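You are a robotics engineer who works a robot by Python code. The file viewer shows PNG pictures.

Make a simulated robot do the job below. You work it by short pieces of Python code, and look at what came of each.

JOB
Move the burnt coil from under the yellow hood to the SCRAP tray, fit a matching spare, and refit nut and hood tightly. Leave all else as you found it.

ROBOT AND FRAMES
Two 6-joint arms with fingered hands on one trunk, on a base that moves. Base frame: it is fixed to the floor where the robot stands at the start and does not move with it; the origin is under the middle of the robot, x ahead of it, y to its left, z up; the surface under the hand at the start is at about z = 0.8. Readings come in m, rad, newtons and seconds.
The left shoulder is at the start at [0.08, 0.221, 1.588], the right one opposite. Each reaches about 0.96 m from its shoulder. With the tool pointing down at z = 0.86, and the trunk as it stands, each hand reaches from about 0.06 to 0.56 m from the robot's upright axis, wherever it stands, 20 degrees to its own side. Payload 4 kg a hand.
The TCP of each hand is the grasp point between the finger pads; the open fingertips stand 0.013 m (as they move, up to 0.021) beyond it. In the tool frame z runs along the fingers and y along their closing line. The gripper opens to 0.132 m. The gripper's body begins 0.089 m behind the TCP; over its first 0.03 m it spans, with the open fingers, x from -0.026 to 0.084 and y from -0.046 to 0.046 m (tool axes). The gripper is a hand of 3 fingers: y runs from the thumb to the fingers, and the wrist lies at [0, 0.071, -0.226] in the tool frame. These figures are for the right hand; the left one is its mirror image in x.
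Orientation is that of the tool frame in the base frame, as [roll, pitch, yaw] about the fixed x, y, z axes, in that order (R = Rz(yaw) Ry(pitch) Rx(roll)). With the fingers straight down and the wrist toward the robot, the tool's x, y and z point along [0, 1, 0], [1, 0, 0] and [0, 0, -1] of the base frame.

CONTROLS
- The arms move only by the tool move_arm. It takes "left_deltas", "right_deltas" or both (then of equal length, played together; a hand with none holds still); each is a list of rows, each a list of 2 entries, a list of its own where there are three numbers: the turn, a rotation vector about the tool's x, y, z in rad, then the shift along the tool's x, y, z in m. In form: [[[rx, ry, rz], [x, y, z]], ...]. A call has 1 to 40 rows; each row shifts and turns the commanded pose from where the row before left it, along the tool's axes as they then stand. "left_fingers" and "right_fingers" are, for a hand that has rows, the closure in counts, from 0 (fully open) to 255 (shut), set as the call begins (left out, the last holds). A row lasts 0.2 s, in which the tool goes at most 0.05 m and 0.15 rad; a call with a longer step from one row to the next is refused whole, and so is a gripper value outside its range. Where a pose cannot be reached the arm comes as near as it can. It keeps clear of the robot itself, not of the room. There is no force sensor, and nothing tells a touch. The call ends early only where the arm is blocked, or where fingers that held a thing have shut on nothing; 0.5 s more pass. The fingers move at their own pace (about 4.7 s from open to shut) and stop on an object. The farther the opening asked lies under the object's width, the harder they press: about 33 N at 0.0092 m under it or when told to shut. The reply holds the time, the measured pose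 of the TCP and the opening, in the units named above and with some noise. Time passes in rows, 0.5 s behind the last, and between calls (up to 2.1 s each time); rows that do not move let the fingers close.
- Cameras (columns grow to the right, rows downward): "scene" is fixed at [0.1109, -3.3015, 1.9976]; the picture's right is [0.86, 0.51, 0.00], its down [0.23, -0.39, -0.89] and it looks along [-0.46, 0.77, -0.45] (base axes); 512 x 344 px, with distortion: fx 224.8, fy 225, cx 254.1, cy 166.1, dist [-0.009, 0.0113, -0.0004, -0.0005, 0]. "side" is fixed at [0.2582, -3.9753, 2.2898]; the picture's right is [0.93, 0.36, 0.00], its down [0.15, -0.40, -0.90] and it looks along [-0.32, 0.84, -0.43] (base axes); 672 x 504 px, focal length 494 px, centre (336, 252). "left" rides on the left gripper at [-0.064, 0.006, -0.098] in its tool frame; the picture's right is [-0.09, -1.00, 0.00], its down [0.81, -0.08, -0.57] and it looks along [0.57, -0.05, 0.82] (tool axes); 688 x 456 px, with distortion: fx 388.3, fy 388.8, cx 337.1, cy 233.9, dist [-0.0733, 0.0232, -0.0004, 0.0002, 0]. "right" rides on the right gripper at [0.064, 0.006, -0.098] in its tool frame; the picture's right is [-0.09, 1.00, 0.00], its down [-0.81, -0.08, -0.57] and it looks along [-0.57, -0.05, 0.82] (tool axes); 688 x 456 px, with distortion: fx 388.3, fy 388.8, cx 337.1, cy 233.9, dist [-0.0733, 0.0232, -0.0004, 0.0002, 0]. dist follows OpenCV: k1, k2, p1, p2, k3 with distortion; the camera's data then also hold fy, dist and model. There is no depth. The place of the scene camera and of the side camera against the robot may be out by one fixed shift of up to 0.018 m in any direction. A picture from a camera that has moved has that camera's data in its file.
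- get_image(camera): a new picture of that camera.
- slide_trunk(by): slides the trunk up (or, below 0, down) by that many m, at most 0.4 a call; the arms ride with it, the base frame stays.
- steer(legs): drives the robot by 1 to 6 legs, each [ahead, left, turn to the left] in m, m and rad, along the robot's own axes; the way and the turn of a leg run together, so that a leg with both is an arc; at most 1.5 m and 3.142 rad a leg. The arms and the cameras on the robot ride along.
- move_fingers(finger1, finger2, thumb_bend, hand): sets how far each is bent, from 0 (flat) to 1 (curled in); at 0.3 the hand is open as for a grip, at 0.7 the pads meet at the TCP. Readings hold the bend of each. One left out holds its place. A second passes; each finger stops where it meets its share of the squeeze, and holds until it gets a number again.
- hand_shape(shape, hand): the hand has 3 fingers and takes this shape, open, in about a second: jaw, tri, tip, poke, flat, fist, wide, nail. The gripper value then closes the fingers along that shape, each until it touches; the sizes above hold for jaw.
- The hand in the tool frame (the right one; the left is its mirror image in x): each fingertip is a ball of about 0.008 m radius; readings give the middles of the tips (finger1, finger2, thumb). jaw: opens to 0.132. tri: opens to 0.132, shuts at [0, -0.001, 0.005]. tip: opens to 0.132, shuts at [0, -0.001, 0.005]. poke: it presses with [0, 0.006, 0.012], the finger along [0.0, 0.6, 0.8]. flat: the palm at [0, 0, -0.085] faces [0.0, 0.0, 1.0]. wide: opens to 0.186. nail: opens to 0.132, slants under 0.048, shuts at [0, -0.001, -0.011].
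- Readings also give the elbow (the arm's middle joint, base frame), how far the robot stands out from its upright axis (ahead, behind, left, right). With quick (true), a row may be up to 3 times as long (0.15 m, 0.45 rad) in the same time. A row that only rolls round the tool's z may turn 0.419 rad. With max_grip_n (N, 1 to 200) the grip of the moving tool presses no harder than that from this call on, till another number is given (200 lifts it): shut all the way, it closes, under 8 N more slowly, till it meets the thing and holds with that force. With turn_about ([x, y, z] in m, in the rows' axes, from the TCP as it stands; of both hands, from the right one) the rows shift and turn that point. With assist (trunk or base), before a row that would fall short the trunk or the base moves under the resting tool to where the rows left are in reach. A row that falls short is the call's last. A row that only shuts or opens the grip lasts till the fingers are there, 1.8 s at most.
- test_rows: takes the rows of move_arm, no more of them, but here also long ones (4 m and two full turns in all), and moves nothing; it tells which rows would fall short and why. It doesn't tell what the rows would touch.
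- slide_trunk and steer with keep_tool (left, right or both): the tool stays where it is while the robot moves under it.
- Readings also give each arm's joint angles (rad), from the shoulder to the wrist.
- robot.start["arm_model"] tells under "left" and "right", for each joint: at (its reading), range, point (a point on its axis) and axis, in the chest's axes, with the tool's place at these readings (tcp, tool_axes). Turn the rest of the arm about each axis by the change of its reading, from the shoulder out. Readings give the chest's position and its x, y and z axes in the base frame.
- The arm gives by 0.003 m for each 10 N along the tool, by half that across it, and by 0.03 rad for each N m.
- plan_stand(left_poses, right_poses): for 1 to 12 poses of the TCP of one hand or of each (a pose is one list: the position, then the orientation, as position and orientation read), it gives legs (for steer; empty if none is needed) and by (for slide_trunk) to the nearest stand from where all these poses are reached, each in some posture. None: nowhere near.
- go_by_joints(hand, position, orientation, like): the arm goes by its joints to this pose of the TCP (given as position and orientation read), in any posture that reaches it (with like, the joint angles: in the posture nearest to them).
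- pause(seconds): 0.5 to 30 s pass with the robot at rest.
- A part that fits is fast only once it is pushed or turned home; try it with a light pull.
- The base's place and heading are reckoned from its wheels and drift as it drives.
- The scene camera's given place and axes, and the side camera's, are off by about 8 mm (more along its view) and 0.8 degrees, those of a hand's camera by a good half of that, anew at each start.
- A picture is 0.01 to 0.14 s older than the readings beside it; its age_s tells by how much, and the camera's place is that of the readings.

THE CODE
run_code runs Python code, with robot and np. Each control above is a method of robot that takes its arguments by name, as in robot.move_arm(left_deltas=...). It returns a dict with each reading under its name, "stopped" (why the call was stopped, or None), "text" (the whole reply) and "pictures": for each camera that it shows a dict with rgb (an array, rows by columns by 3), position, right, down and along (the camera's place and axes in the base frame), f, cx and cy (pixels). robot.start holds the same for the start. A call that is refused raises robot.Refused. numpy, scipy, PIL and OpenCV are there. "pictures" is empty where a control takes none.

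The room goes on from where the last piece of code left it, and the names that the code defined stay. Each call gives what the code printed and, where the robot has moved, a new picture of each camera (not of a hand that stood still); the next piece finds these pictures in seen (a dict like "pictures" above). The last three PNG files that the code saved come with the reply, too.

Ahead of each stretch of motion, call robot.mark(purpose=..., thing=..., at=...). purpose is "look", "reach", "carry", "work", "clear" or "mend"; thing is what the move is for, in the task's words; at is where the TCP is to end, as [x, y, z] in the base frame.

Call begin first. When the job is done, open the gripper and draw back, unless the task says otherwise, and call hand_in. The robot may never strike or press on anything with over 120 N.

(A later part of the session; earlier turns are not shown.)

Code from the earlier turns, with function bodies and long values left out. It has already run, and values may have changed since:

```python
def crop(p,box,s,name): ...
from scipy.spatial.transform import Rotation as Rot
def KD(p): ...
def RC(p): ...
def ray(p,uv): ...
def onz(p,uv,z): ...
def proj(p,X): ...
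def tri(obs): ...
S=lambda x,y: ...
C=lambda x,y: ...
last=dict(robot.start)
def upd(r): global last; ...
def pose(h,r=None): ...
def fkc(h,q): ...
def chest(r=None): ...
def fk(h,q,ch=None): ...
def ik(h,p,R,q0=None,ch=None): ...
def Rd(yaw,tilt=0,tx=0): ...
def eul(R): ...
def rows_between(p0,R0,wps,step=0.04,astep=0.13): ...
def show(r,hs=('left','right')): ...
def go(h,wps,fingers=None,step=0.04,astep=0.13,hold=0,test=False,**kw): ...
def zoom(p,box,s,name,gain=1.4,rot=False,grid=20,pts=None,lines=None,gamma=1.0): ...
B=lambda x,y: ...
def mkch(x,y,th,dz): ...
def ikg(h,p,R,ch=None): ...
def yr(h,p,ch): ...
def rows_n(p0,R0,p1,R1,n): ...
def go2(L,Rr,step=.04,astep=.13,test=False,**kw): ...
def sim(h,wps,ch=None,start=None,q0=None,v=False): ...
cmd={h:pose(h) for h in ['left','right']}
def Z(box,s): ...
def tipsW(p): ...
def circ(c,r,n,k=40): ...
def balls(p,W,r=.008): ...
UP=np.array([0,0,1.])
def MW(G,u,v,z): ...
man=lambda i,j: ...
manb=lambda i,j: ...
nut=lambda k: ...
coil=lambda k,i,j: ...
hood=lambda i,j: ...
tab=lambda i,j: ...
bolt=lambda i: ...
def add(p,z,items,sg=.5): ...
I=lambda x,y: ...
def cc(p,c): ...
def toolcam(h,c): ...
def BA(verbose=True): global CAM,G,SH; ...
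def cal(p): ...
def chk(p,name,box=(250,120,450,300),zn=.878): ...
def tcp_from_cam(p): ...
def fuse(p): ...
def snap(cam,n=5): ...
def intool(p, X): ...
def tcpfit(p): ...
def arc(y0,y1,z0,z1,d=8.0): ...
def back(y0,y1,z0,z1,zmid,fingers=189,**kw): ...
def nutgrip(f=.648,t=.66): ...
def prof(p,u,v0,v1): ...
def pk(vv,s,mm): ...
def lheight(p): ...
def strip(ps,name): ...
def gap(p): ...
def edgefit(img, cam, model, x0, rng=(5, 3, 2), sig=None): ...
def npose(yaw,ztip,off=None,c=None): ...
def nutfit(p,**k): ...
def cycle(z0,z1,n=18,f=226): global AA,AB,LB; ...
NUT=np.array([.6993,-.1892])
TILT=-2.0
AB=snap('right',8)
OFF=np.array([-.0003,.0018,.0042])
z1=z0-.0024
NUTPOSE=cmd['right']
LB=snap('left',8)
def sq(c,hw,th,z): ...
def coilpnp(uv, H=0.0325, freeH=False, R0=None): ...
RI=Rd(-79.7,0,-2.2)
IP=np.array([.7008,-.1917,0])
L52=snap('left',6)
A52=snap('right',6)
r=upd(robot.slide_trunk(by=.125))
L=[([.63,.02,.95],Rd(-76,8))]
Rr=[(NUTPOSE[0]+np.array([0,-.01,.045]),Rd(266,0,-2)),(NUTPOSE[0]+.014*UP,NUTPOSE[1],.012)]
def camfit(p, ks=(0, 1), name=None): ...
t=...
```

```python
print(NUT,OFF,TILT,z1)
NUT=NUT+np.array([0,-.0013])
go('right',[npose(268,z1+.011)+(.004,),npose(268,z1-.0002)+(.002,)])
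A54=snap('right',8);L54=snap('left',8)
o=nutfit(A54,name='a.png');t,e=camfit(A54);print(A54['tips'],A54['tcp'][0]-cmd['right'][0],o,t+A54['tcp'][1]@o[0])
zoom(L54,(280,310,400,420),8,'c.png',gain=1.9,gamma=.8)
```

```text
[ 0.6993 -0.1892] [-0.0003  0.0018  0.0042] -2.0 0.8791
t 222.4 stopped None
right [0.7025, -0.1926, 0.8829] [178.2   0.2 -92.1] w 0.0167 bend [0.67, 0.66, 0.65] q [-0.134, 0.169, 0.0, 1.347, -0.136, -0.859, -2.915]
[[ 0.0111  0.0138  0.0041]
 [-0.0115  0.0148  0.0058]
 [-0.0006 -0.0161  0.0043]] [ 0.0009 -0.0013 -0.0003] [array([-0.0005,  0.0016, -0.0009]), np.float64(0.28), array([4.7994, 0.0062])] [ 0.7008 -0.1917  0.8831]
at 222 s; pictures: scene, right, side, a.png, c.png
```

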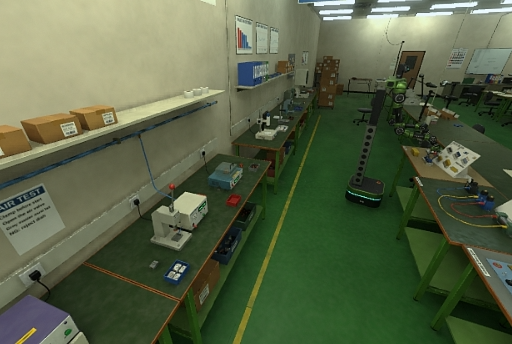

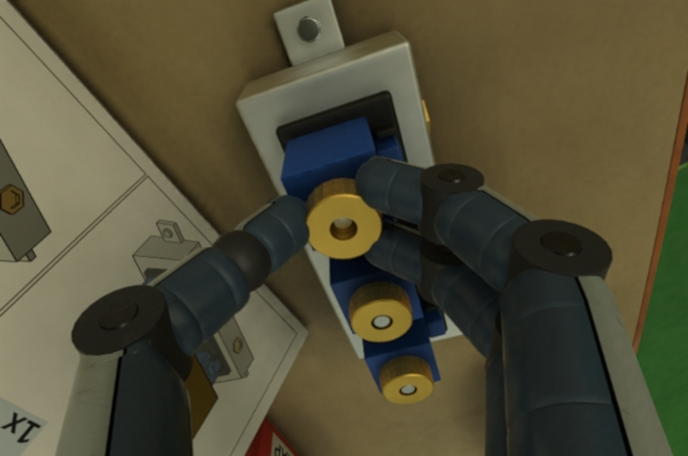

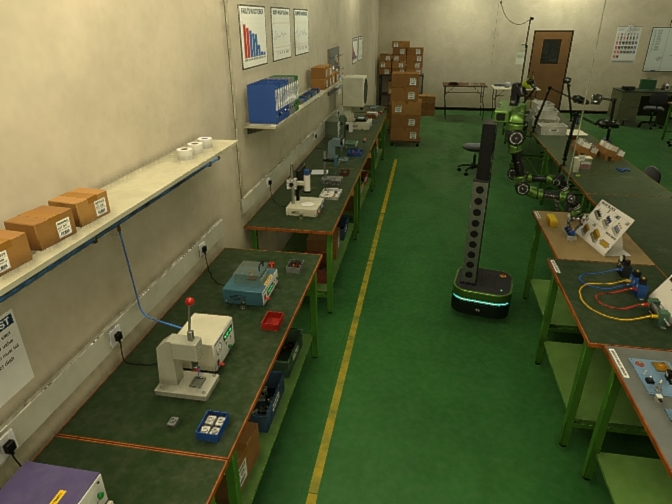

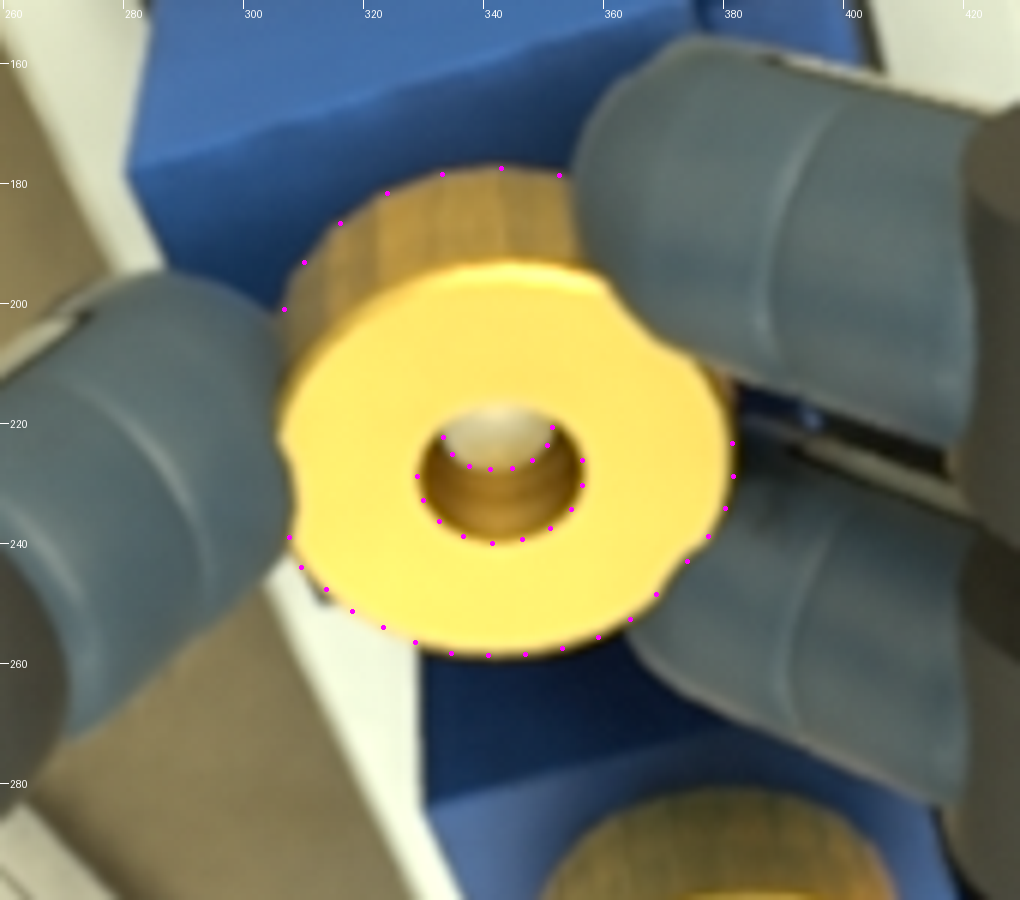

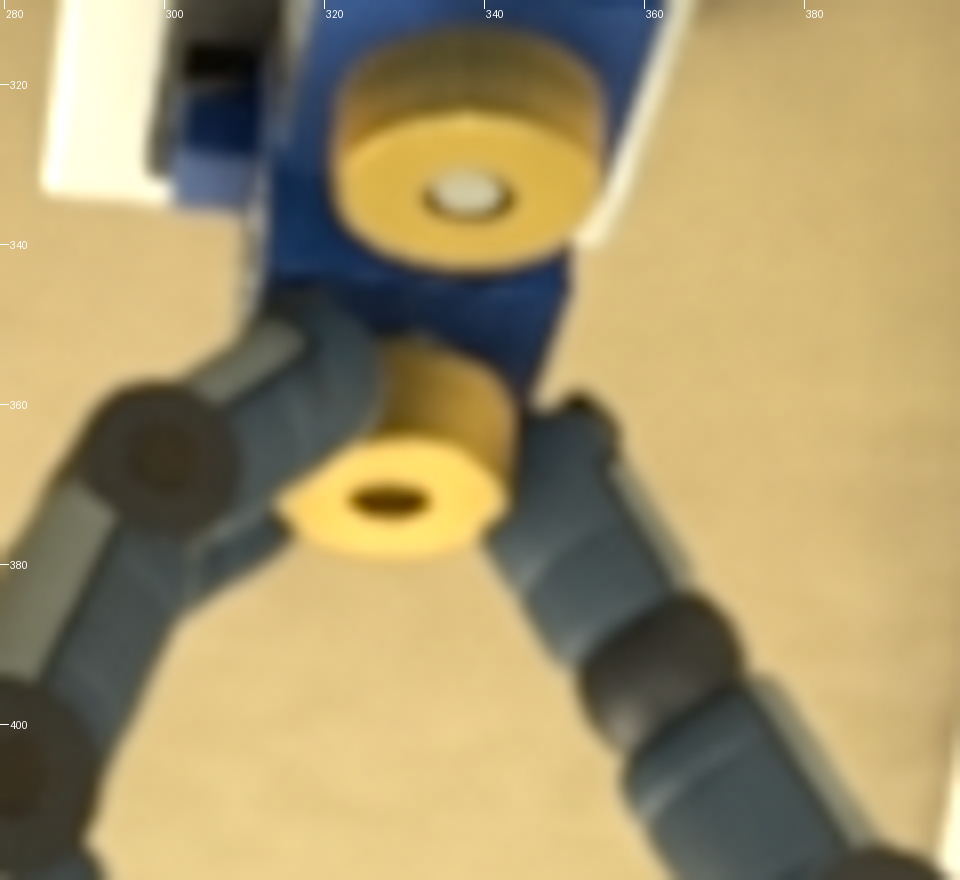

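```python
def recentre(off):
    global OFF,NUT
    OFF=np.array(off,float);X=cmd['right'][0]+cmd['right'][1]@OFF;NUT=X[:2];return X[2]
def look():
    global AB,LB
    AB=snap('right',8);LB=snap('left',8)
    o=nutfit(AB,name='a.png');print(AB['tips'],'off',AB['tcp'][0]-cmd['right'][0],'tcp',AB['tcp'][0],o,last['chest position'])
    zoom(LB,(280,310,400,420),8,'c.png',gain=1.9,gamma=.8);return o
zc=recentre([-.0005,.0015,.0042])
robot.mark(purpose='work',thing='screw the nut down on the spare coil',at=npose(-60,zc-.002)[0].tolist())
go('right',[npose(268,zc-.0005)]+arc(268,140,zc-.0005,zc-.0011),astep=.148)
o=look()
```

```text
t 226.4 stopped None
right [0.6993, -0.1958, 0.8825] [178.4   0.5 140. ] w 0.0169 bend [0.64, 0.68, 0.65] q [-0.194, 0.534, 0.0, 0.803, -0.422, -1.859, -0.684]
[[ 0.0122  0.0163  0.0054]
 [-0.0121  0.0126  0.0042]
 [ 0.0004 -0.0178  0.0029]] off [ 0.0023 -0.0041  0.001 ] tcp [ 0.7004 -0.1953  0.8829] [array([0.003 , 0.0029, 0.0002]), np.float64(0.2), array([ 4.0401, -0.0233])] [0.1246, -0.0302, 1.5315]
at 226 s; pictures: scene, right, side, a.png, c.png
```

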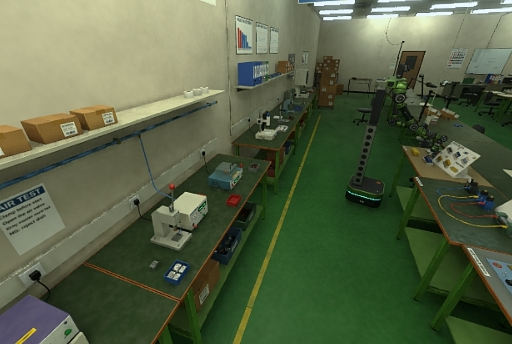

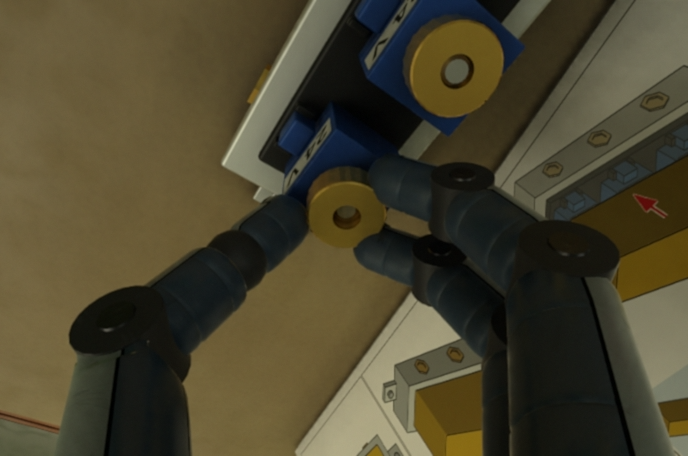

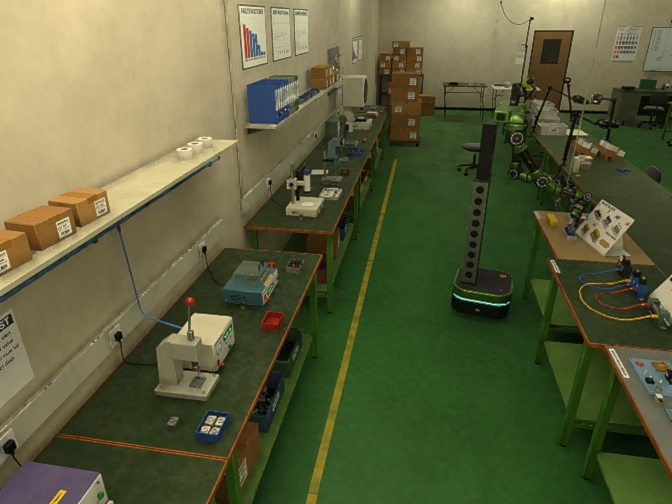

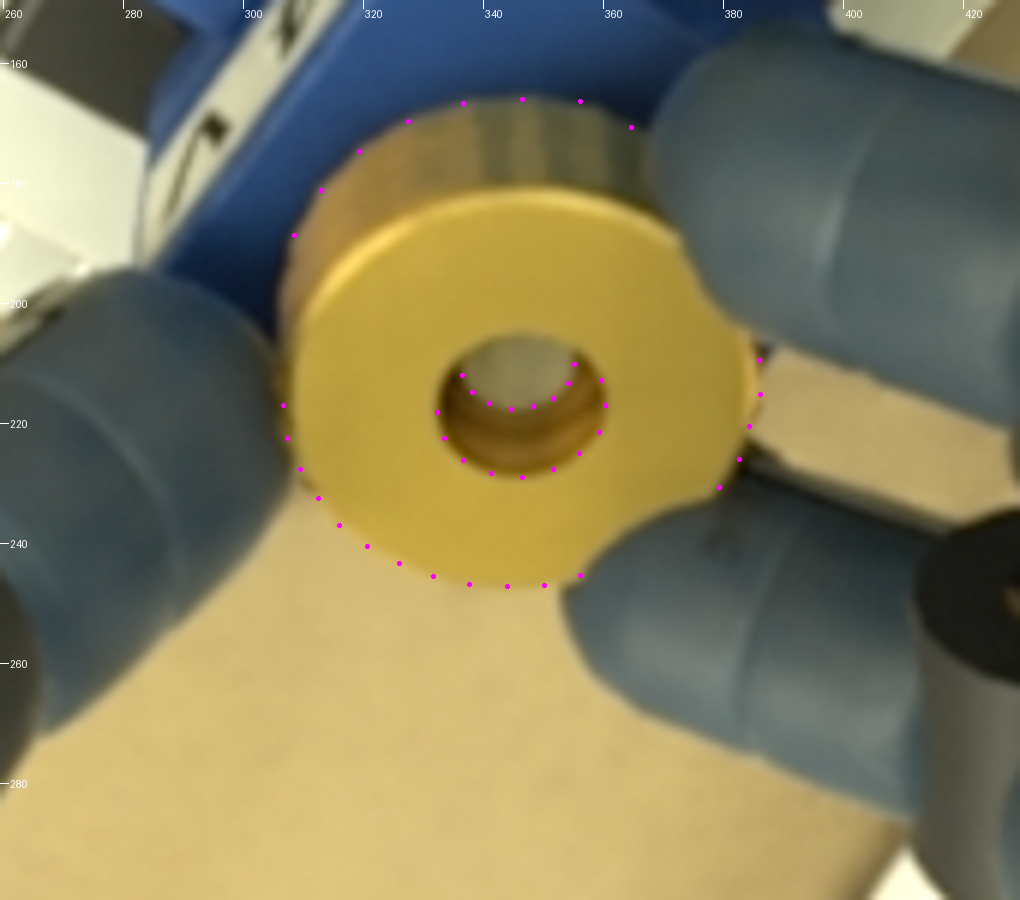

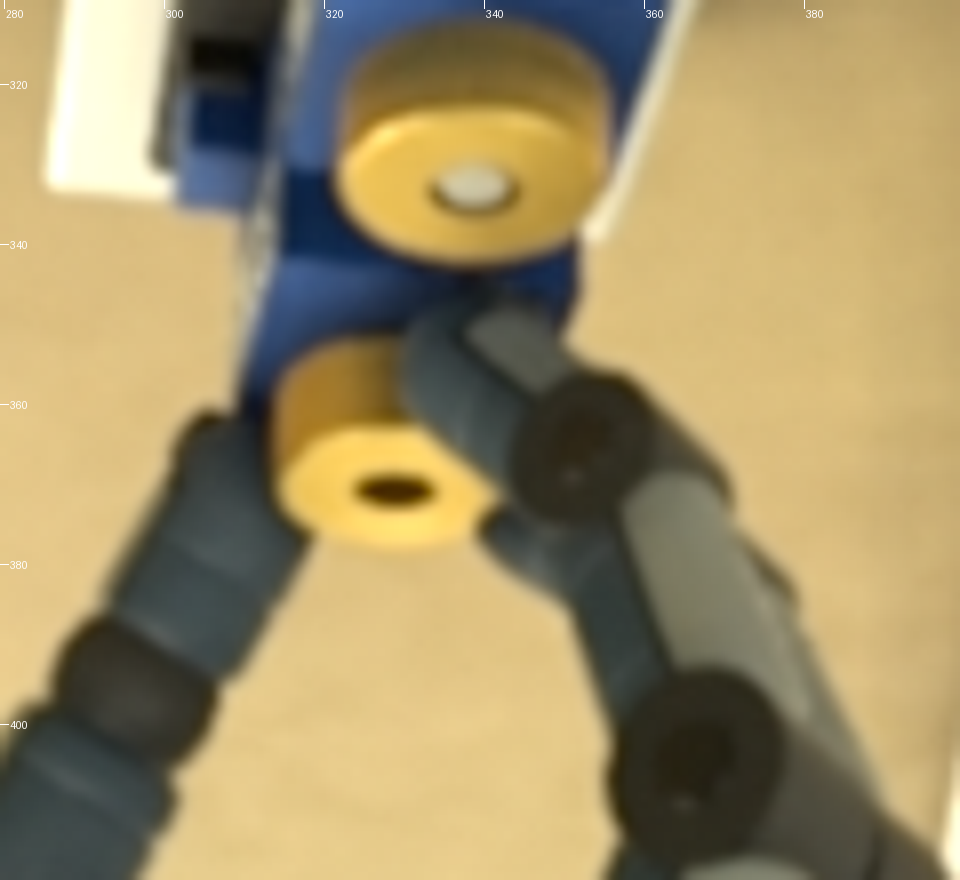

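```python
NUT=np.array([.6991,-.1892]);OFF=np.array([0,.0028,.0042]);zc=zc-.0011
go('right',[npose(140,zc)],max_grip_n=18)
nutgrip(.645,.67)
OFF=np.array([0.0002,.0034,.0042])
def cen(y,d=(0,0)): return np.array([np.interp(y,[-60,100,268],[.6997,.6993,.6993]),np.interp(y,[-60,100,140,268],[-.1902,-.1892,-.1892,-.1896])])+d
def stroke(y0,y1,za,zb,d=(0,0)):
    n=int(np.ceil(abs(y1-y0)/8.42));return [npose(y0+(y1-y0)*k/n,za+(zb-za)*k/n,c=cen(y0+(y1-y0)*k/n,d)) for k in range(1,n+1)]
go('right',stroke(140,-68,zc,zc-.0012),astep=.148)
o=look()
```

```text
t 227.1 stopped None
right [0.699, -0.1958, 0.8824] [178.4   0.3 139.7] w 0.0171 bend [0.65, 0.68, 0.65] q [-0.194, 0.532, 0.0, 0.808, -0.421, -1.864, -0.684]
t 228.5 stopped None
right [0.6974, -0.1942, 0.8827] [178.3   0.1 139.6] w 0.0206 bend [0.65, 0.65, 0.64] q [-0.194, 0.532, 0.0, 0.806, -0.417, -1.864, -0.684]
[[0.0118, 0.0154, 0.0053], [-0.0126, 0.0166, 0.0046], [0.0004, -0.0178, 0.0029]]
t 234.1 stopped None
right [0.7063, -0.1907, 0.8831] [178.1   0.2 -68.2] w 0.0191 bend [0.64, 0.63, 0.7] q [-0.079, 0.187, 0.0, 1.323, 0.244, -0.878, 2.745]
[[ 0.0123  0.0189  0.004 ]
 [-0.0126  0.0197  0.0047]
 [ 0.0005 -0.0124  0.006 ]] off [ 0.0033 -0.0014  0.0024] tcp [ 0.7062 -0.1901  0.8831] [array([-0.0008,  0.0049, -0.0002]), np.float64(0.22), array([ 4.2279, -0.1346])] [0.1227, -0.0298, 1.5319]
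at 234 s; pictures: scene, right, side, a.png, c.png
```

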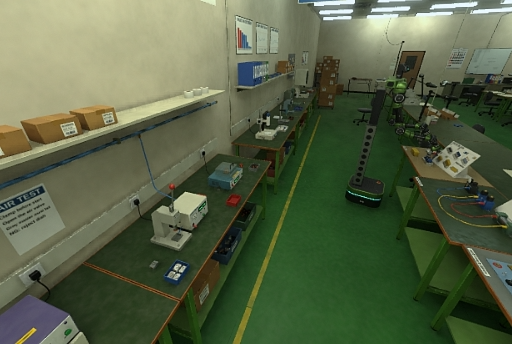

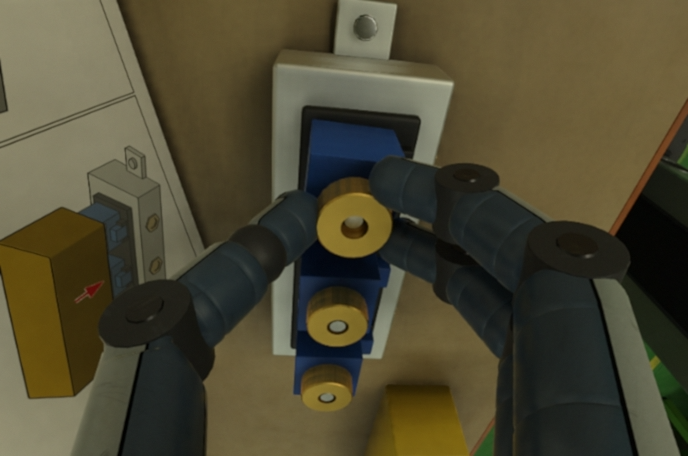

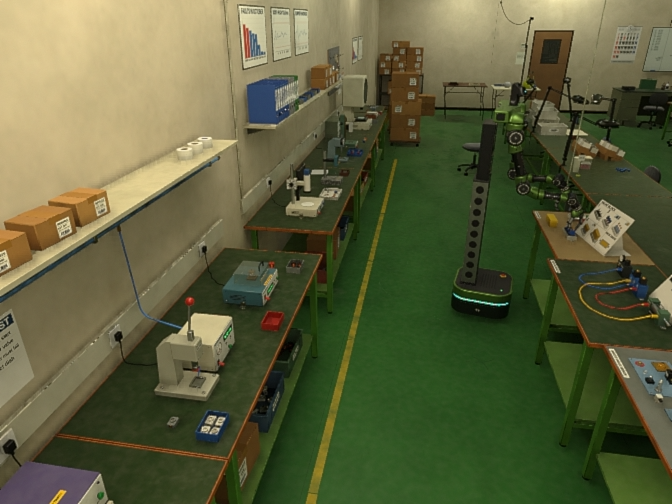

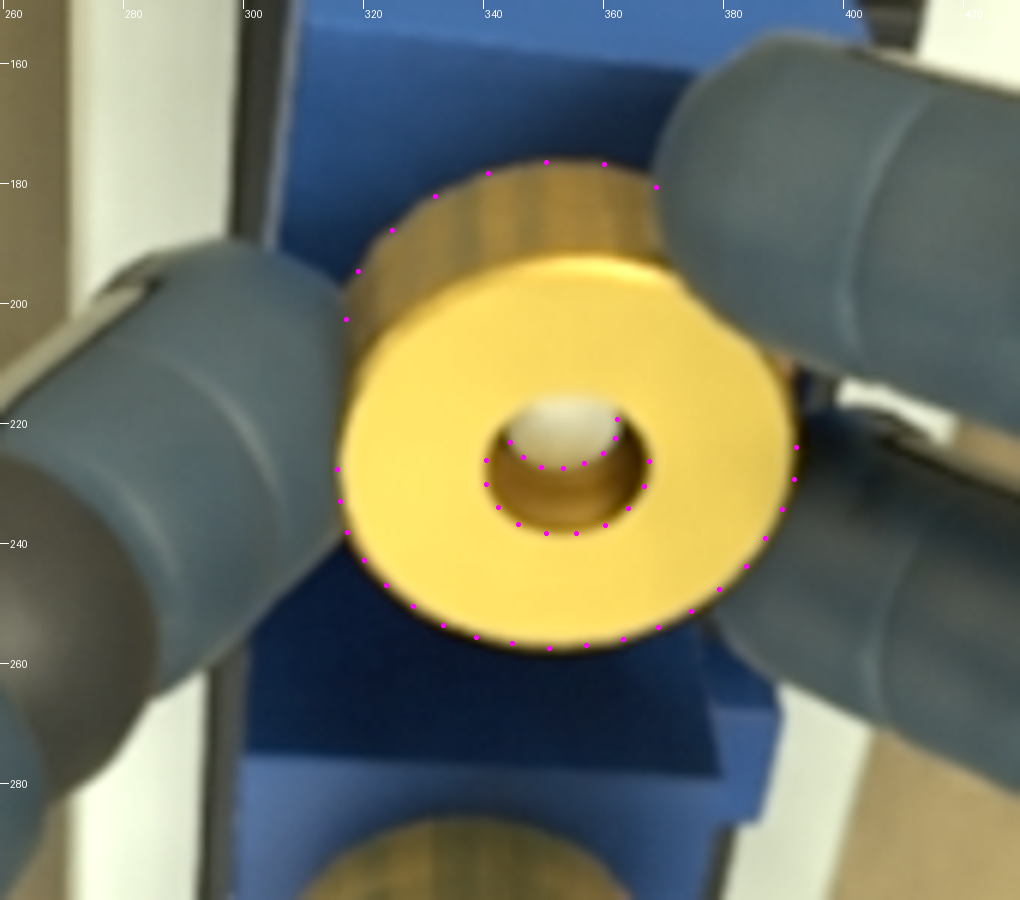

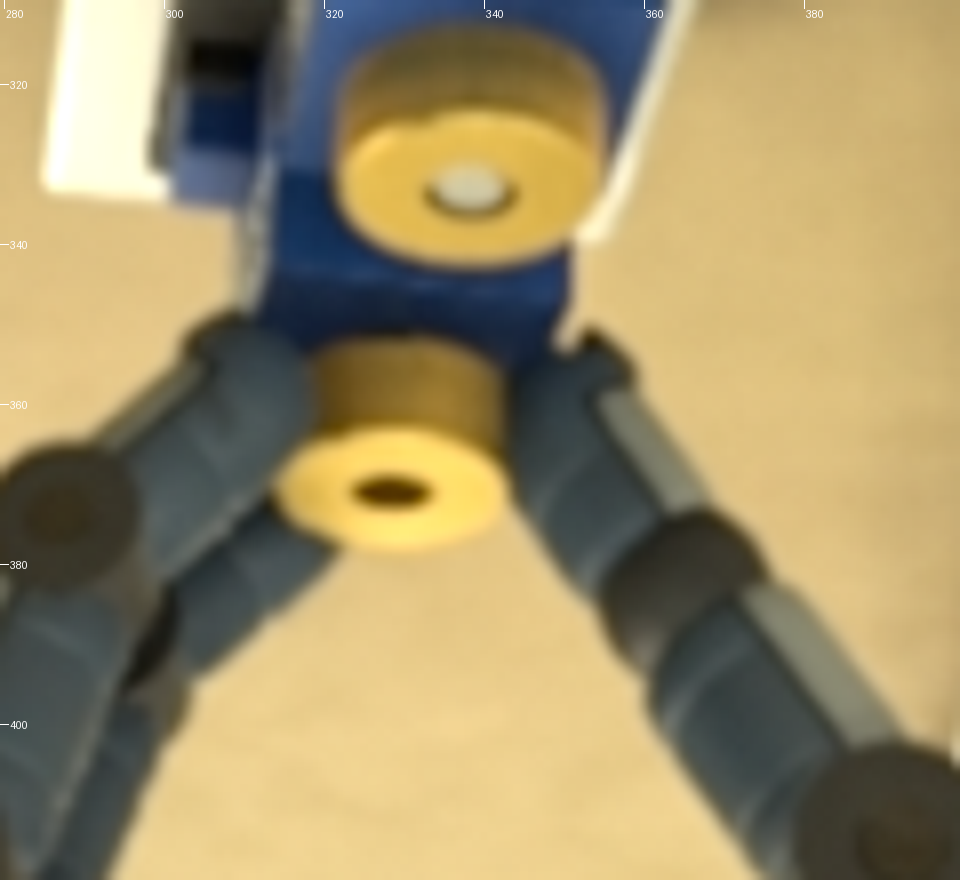

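```python
def rewind(y0,y1,zb,d=(0,0)):
    za=cmd['right'][0][2]-.0042
    go('right',[],fingers=190,hold=2)
    n=int(np.ceil(abs(y1-y0)/8.42))
    w=[npose(y0+(y1-y0)*k/n,np.interp(k,[0,4,n-4,n],[za,zb+.009,zb+.009,zb]),c=cen(y0+(y1-y0)*k/n,d)) for k in range(1,n+1)]
    return go('right',w,astep=.148)
OFF=np.array([0,.0018,.0042]);zc=.8783
rewind(-68,268,zc)
o=look()
```

```text
t 236.0 stopped None
right [0.7036, -0.1911, 0.8819] [177.9   0.  -68. ] w 0.0357 bend [0.6, 0.6, 0.59] q [-0.08, 0.183, 0.0, 1.323, 0.241, -0.88, 2.742]
t 244.5 stopped None
right [0.7028, -0.1921, 0.883] [178.2  -0.2 -92.2] w 0.0357 bend [0.6, 0.6, 0.59] q [-0.141, 0.173, 0.0, 1.34, -0.148, -0.859, -2.906]
[[ 0.0122  0.0253  0.005 ]
 [-0.012   0.0246  0.005 ]
 [ 0.     -0.0256  0.0042]] off [ 0.0015 -0.0024  0.0011] tcp [ 0.7028 -0.1921  0.8836] [array([ 0.0005,  0.002 , -0.0005]), np.float64(0.24), array([ 4.152 , -0.0124])] [0.1228, -0.0301, 1.5319]
at 245 s; pictures: scene, right, side, a.png, c.png
```

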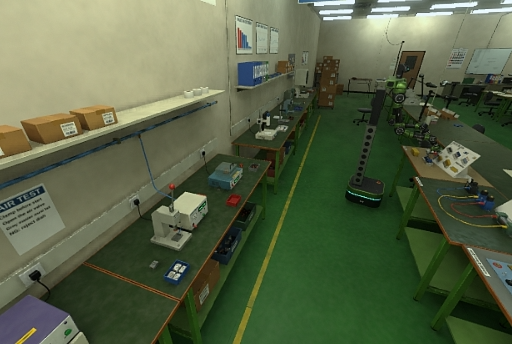

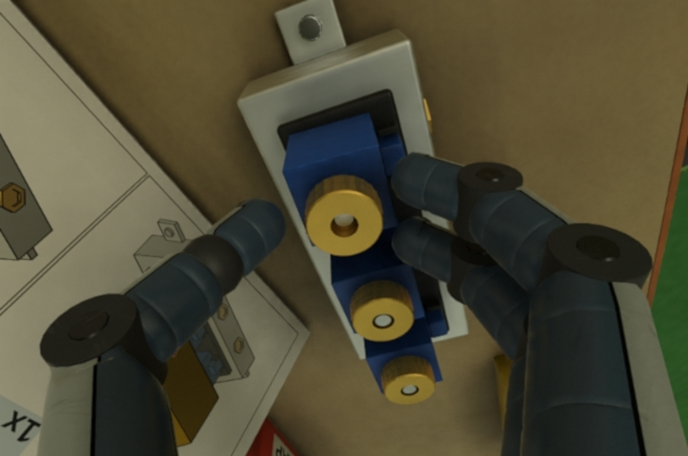

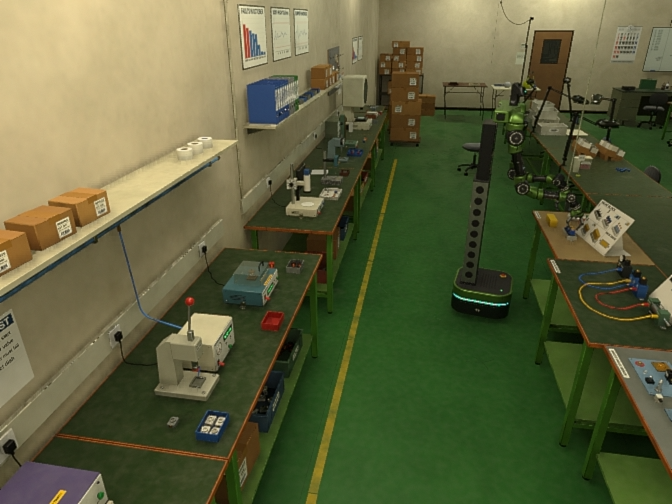

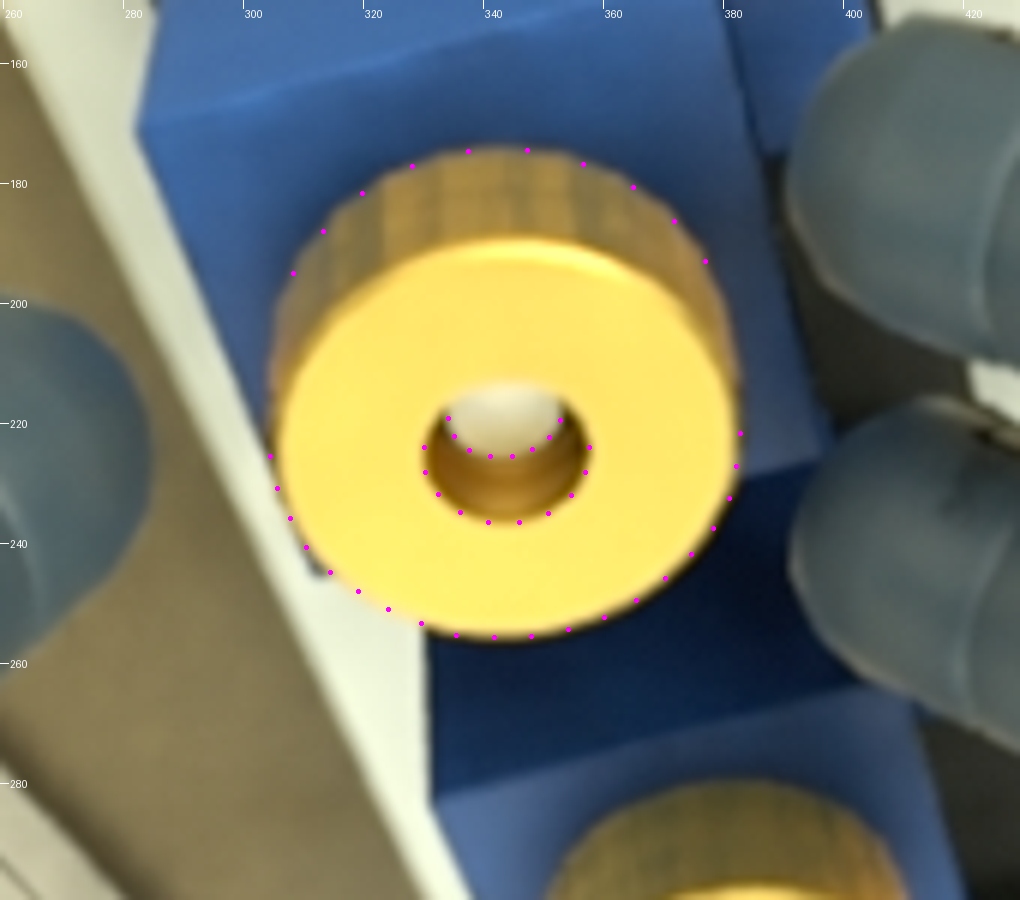

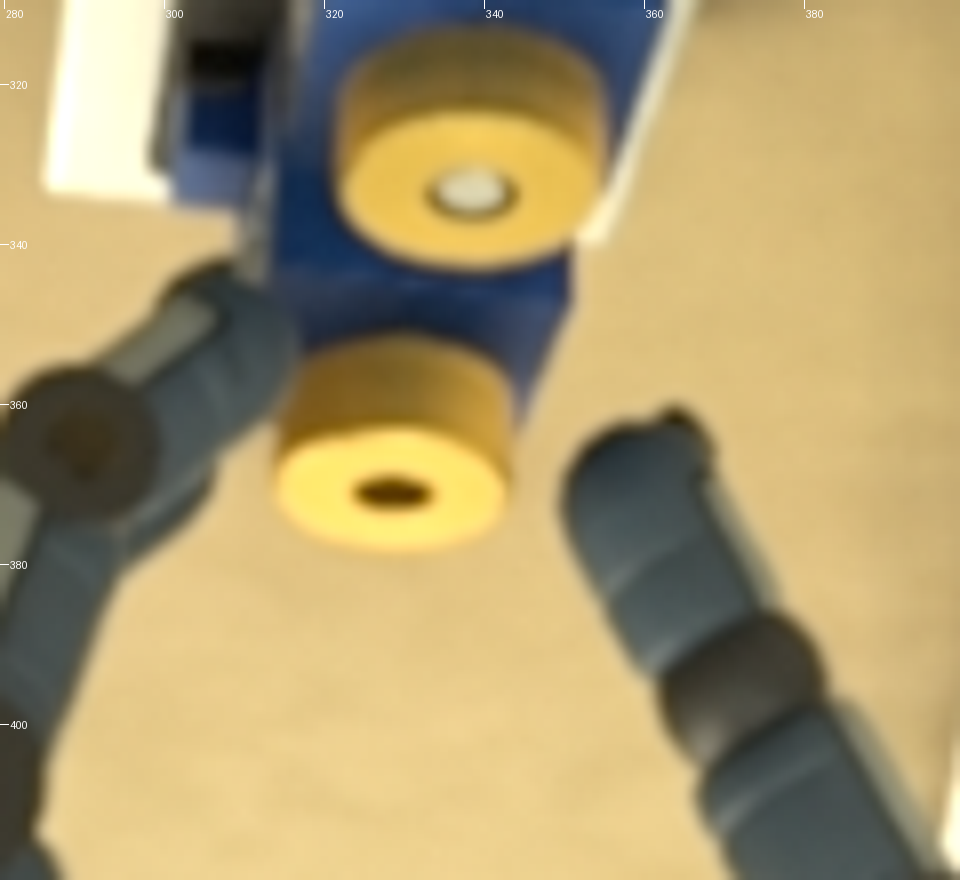

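```python
zc=.8773;OFF=np.array([-.0003,.0018,.0042])
go('right',[npose(268,zc,c=cen(268))],fingers=232,hold=4,max_grip_n=10)
o=look()
go('right',stroke(268,140,zc,zc-.0006),astep=.148)
o=look()
```

```text
t 246.0 stopped None
right [0.7026, -0.1923, 0.8811] [178.1  -0.3 -92.1] w 0.0192 bend [0.65, 0.66, 0.64] q [-0.14, 0.175, 0.0, 1.337, -0.148, -0.859, -2.906]
[[ 0.0129  0.0164  0.0052]
 [-0.0121  0.0161  0.0038]
 [ 0.0004 -0.0165  0.003 ]] off [ 0.0018 -0.002  -0.0001] tcp [ 0.703  -0.192   0.8813] [array([-0.0001,  0.0021, -0.0016]), np.float64(0.27), array([ 4.0843, -0.0129])] [0.1231, -0.0301, 1.5319]
t 249.7 stopped None
right [0.7016, -0.1966, 0.8832] [178.2   0.9 139.6] w 0.0147 bend [0.64, 0.7, 0.66] q [-0.194, 0.531, 0.0, 0.812, -0.426, -1.859, -0.677]
[[ 0.0119  0.0182  0.0059]
 [-0.0121  0.0091  0.002 ]
 [-0.0003 -0.0148  0.0027]] off [ 0.0038 -0.0063  0.0027] tcp [ 0.7016 -0.1968  0.8835] [array([0.0045, 0.0025, 0.0008]), np.float64(0.24), array([3.2974, 0.0483])] [0.126, -0.0312, 1.5313]
at 250 s; pictures: scene, right, side, a.png, c.png
```

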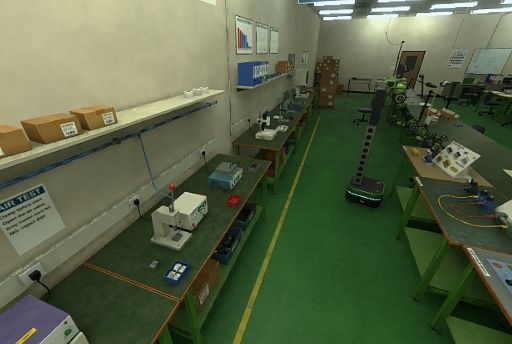

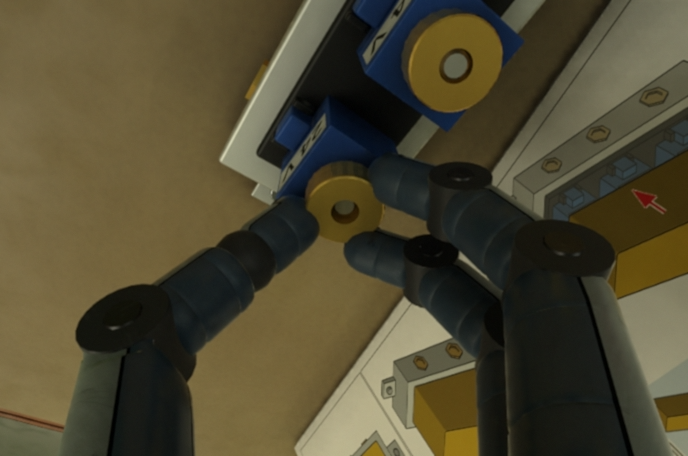

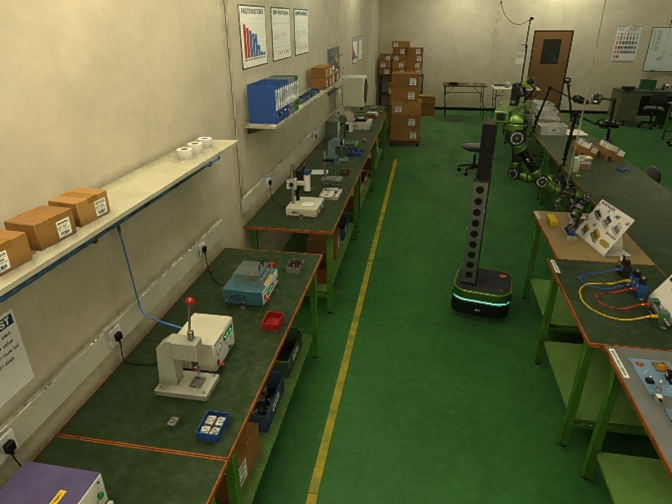

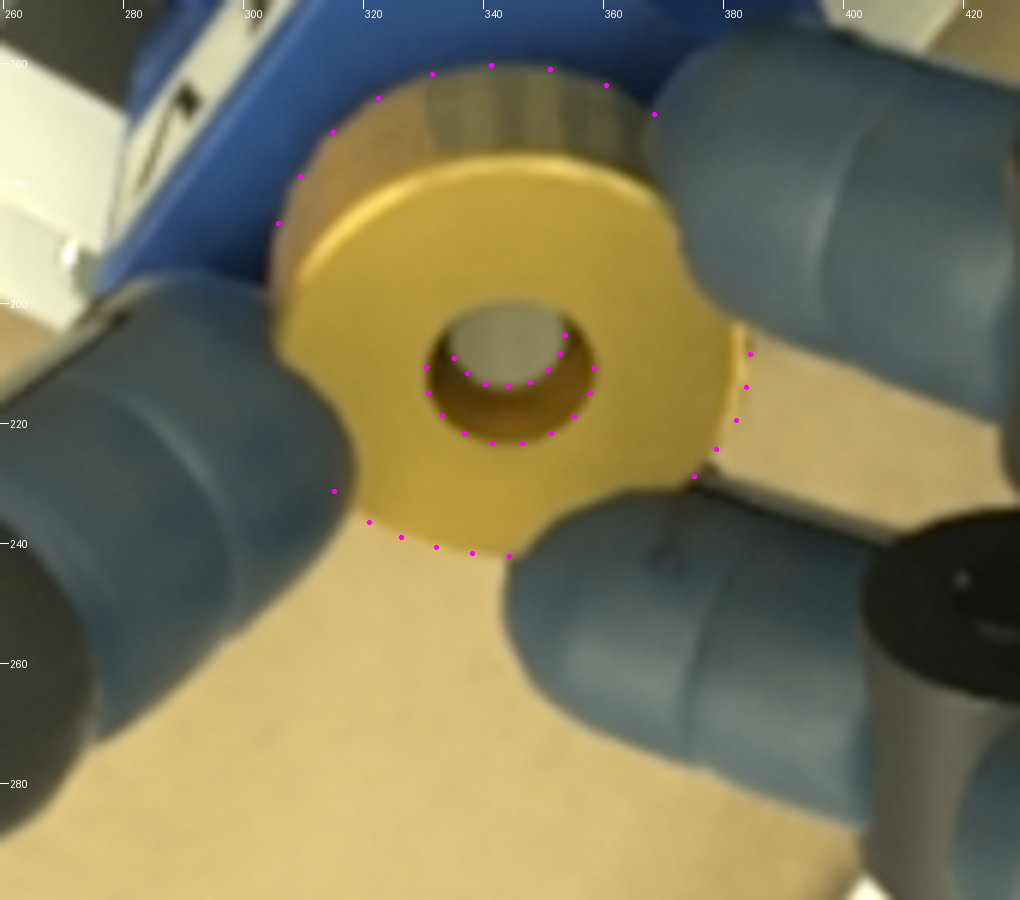

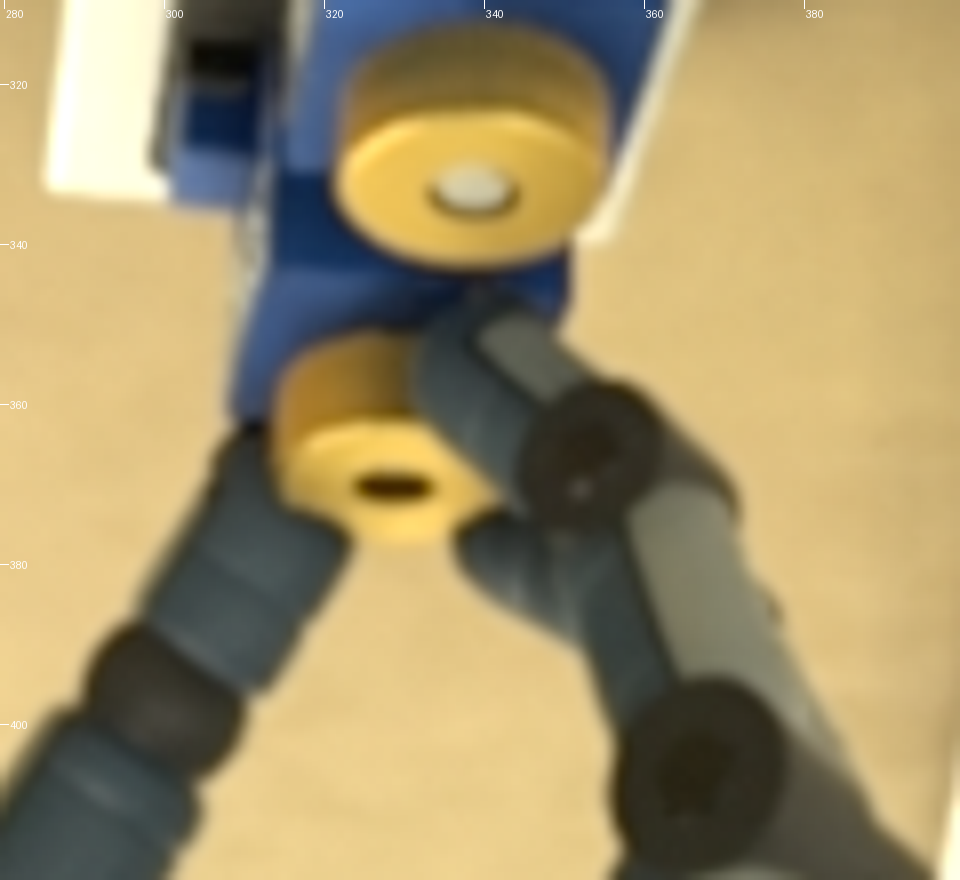

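```python
import inspect
print(cmd['right'][0],eul(cmd['right'][1]),NUT,OFF,TILT,zc)
look()
```

```text
[ 0.6978 -0.1905  0.8808] [3.106686068549907, 0.0, 2.443460952792061] [ 0.6991 -0.1892] [-0.0003  0.0018  0.0042] -2.0 0.8773
[[ 0.0119  0.0182  0.0059]
 [-0.0121  0.0091  0.002 ]
 [-0.0003 -0.0148  0.0027]] off [ 0.0038 -0.0063  0.0027] tcp [ 0.7016 -0.1968  0.8835] [array([0.0045, 0.0026, 0.001 ]), np.float64(0.22), array([3.207, 0.076])] [0.126, -0.0312, 1.5313]
at 250 s; pictures: a.png, c.png
```

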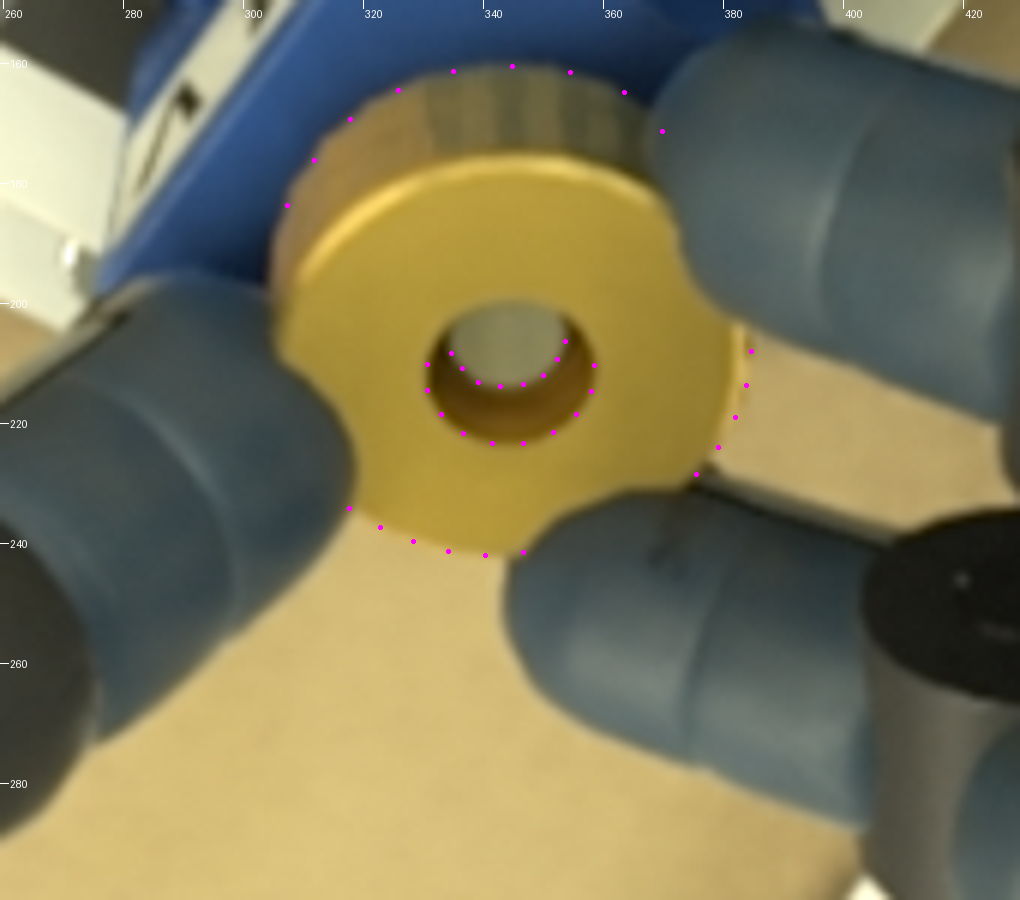

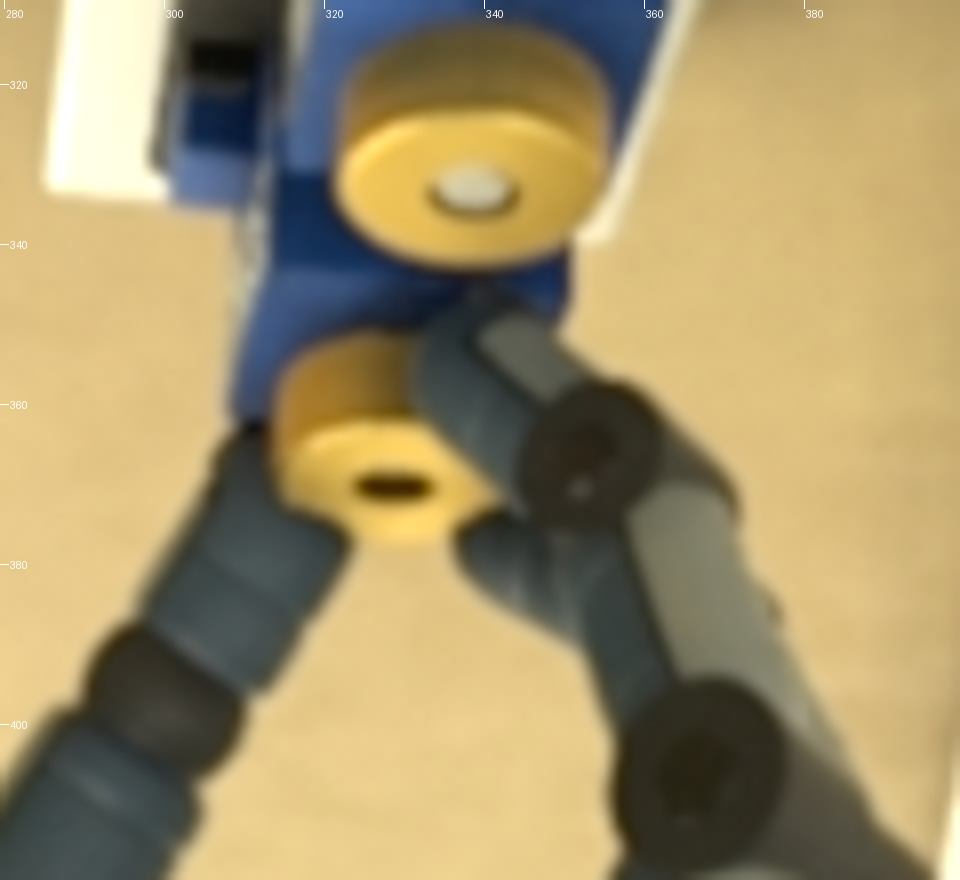

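```python
robot.mark(purpose='work',thing='screw the nut down',at=[.700,-.192,.882])
go('right',[npose(140,.8772,c=cen(140,(-.0005,.0008)))],fingers=192,hold=2)
o=look()
```

```text
t 250.9 stopped None
right [0.6982, -0.1919, 0.8817] [178.2   0.3 139.9] w 0.0339 bend [0.6, 0.59, 0.6] q [-0.199, 0.531, 0.0, 0.806, -0.417, -1.859, -0.679]
[[ 0.0117  0.0251  0.0057]
 [-0.0116  0.0265  0.0046]
 [-0.0004 -0.0258  0.0044]] off [ 0.001  -0.002   0.0007] tcp [ 0.6983 -0.1917  0.882 ] [array([-0.0027,  0.0012,  0.0003]), np.float64(0.19), array([ 3.0976, -0.0741])] [0.1231, -0.0293, 1.5329]
at 251 s; pictures: scene, right, side, a.png, c.png
```

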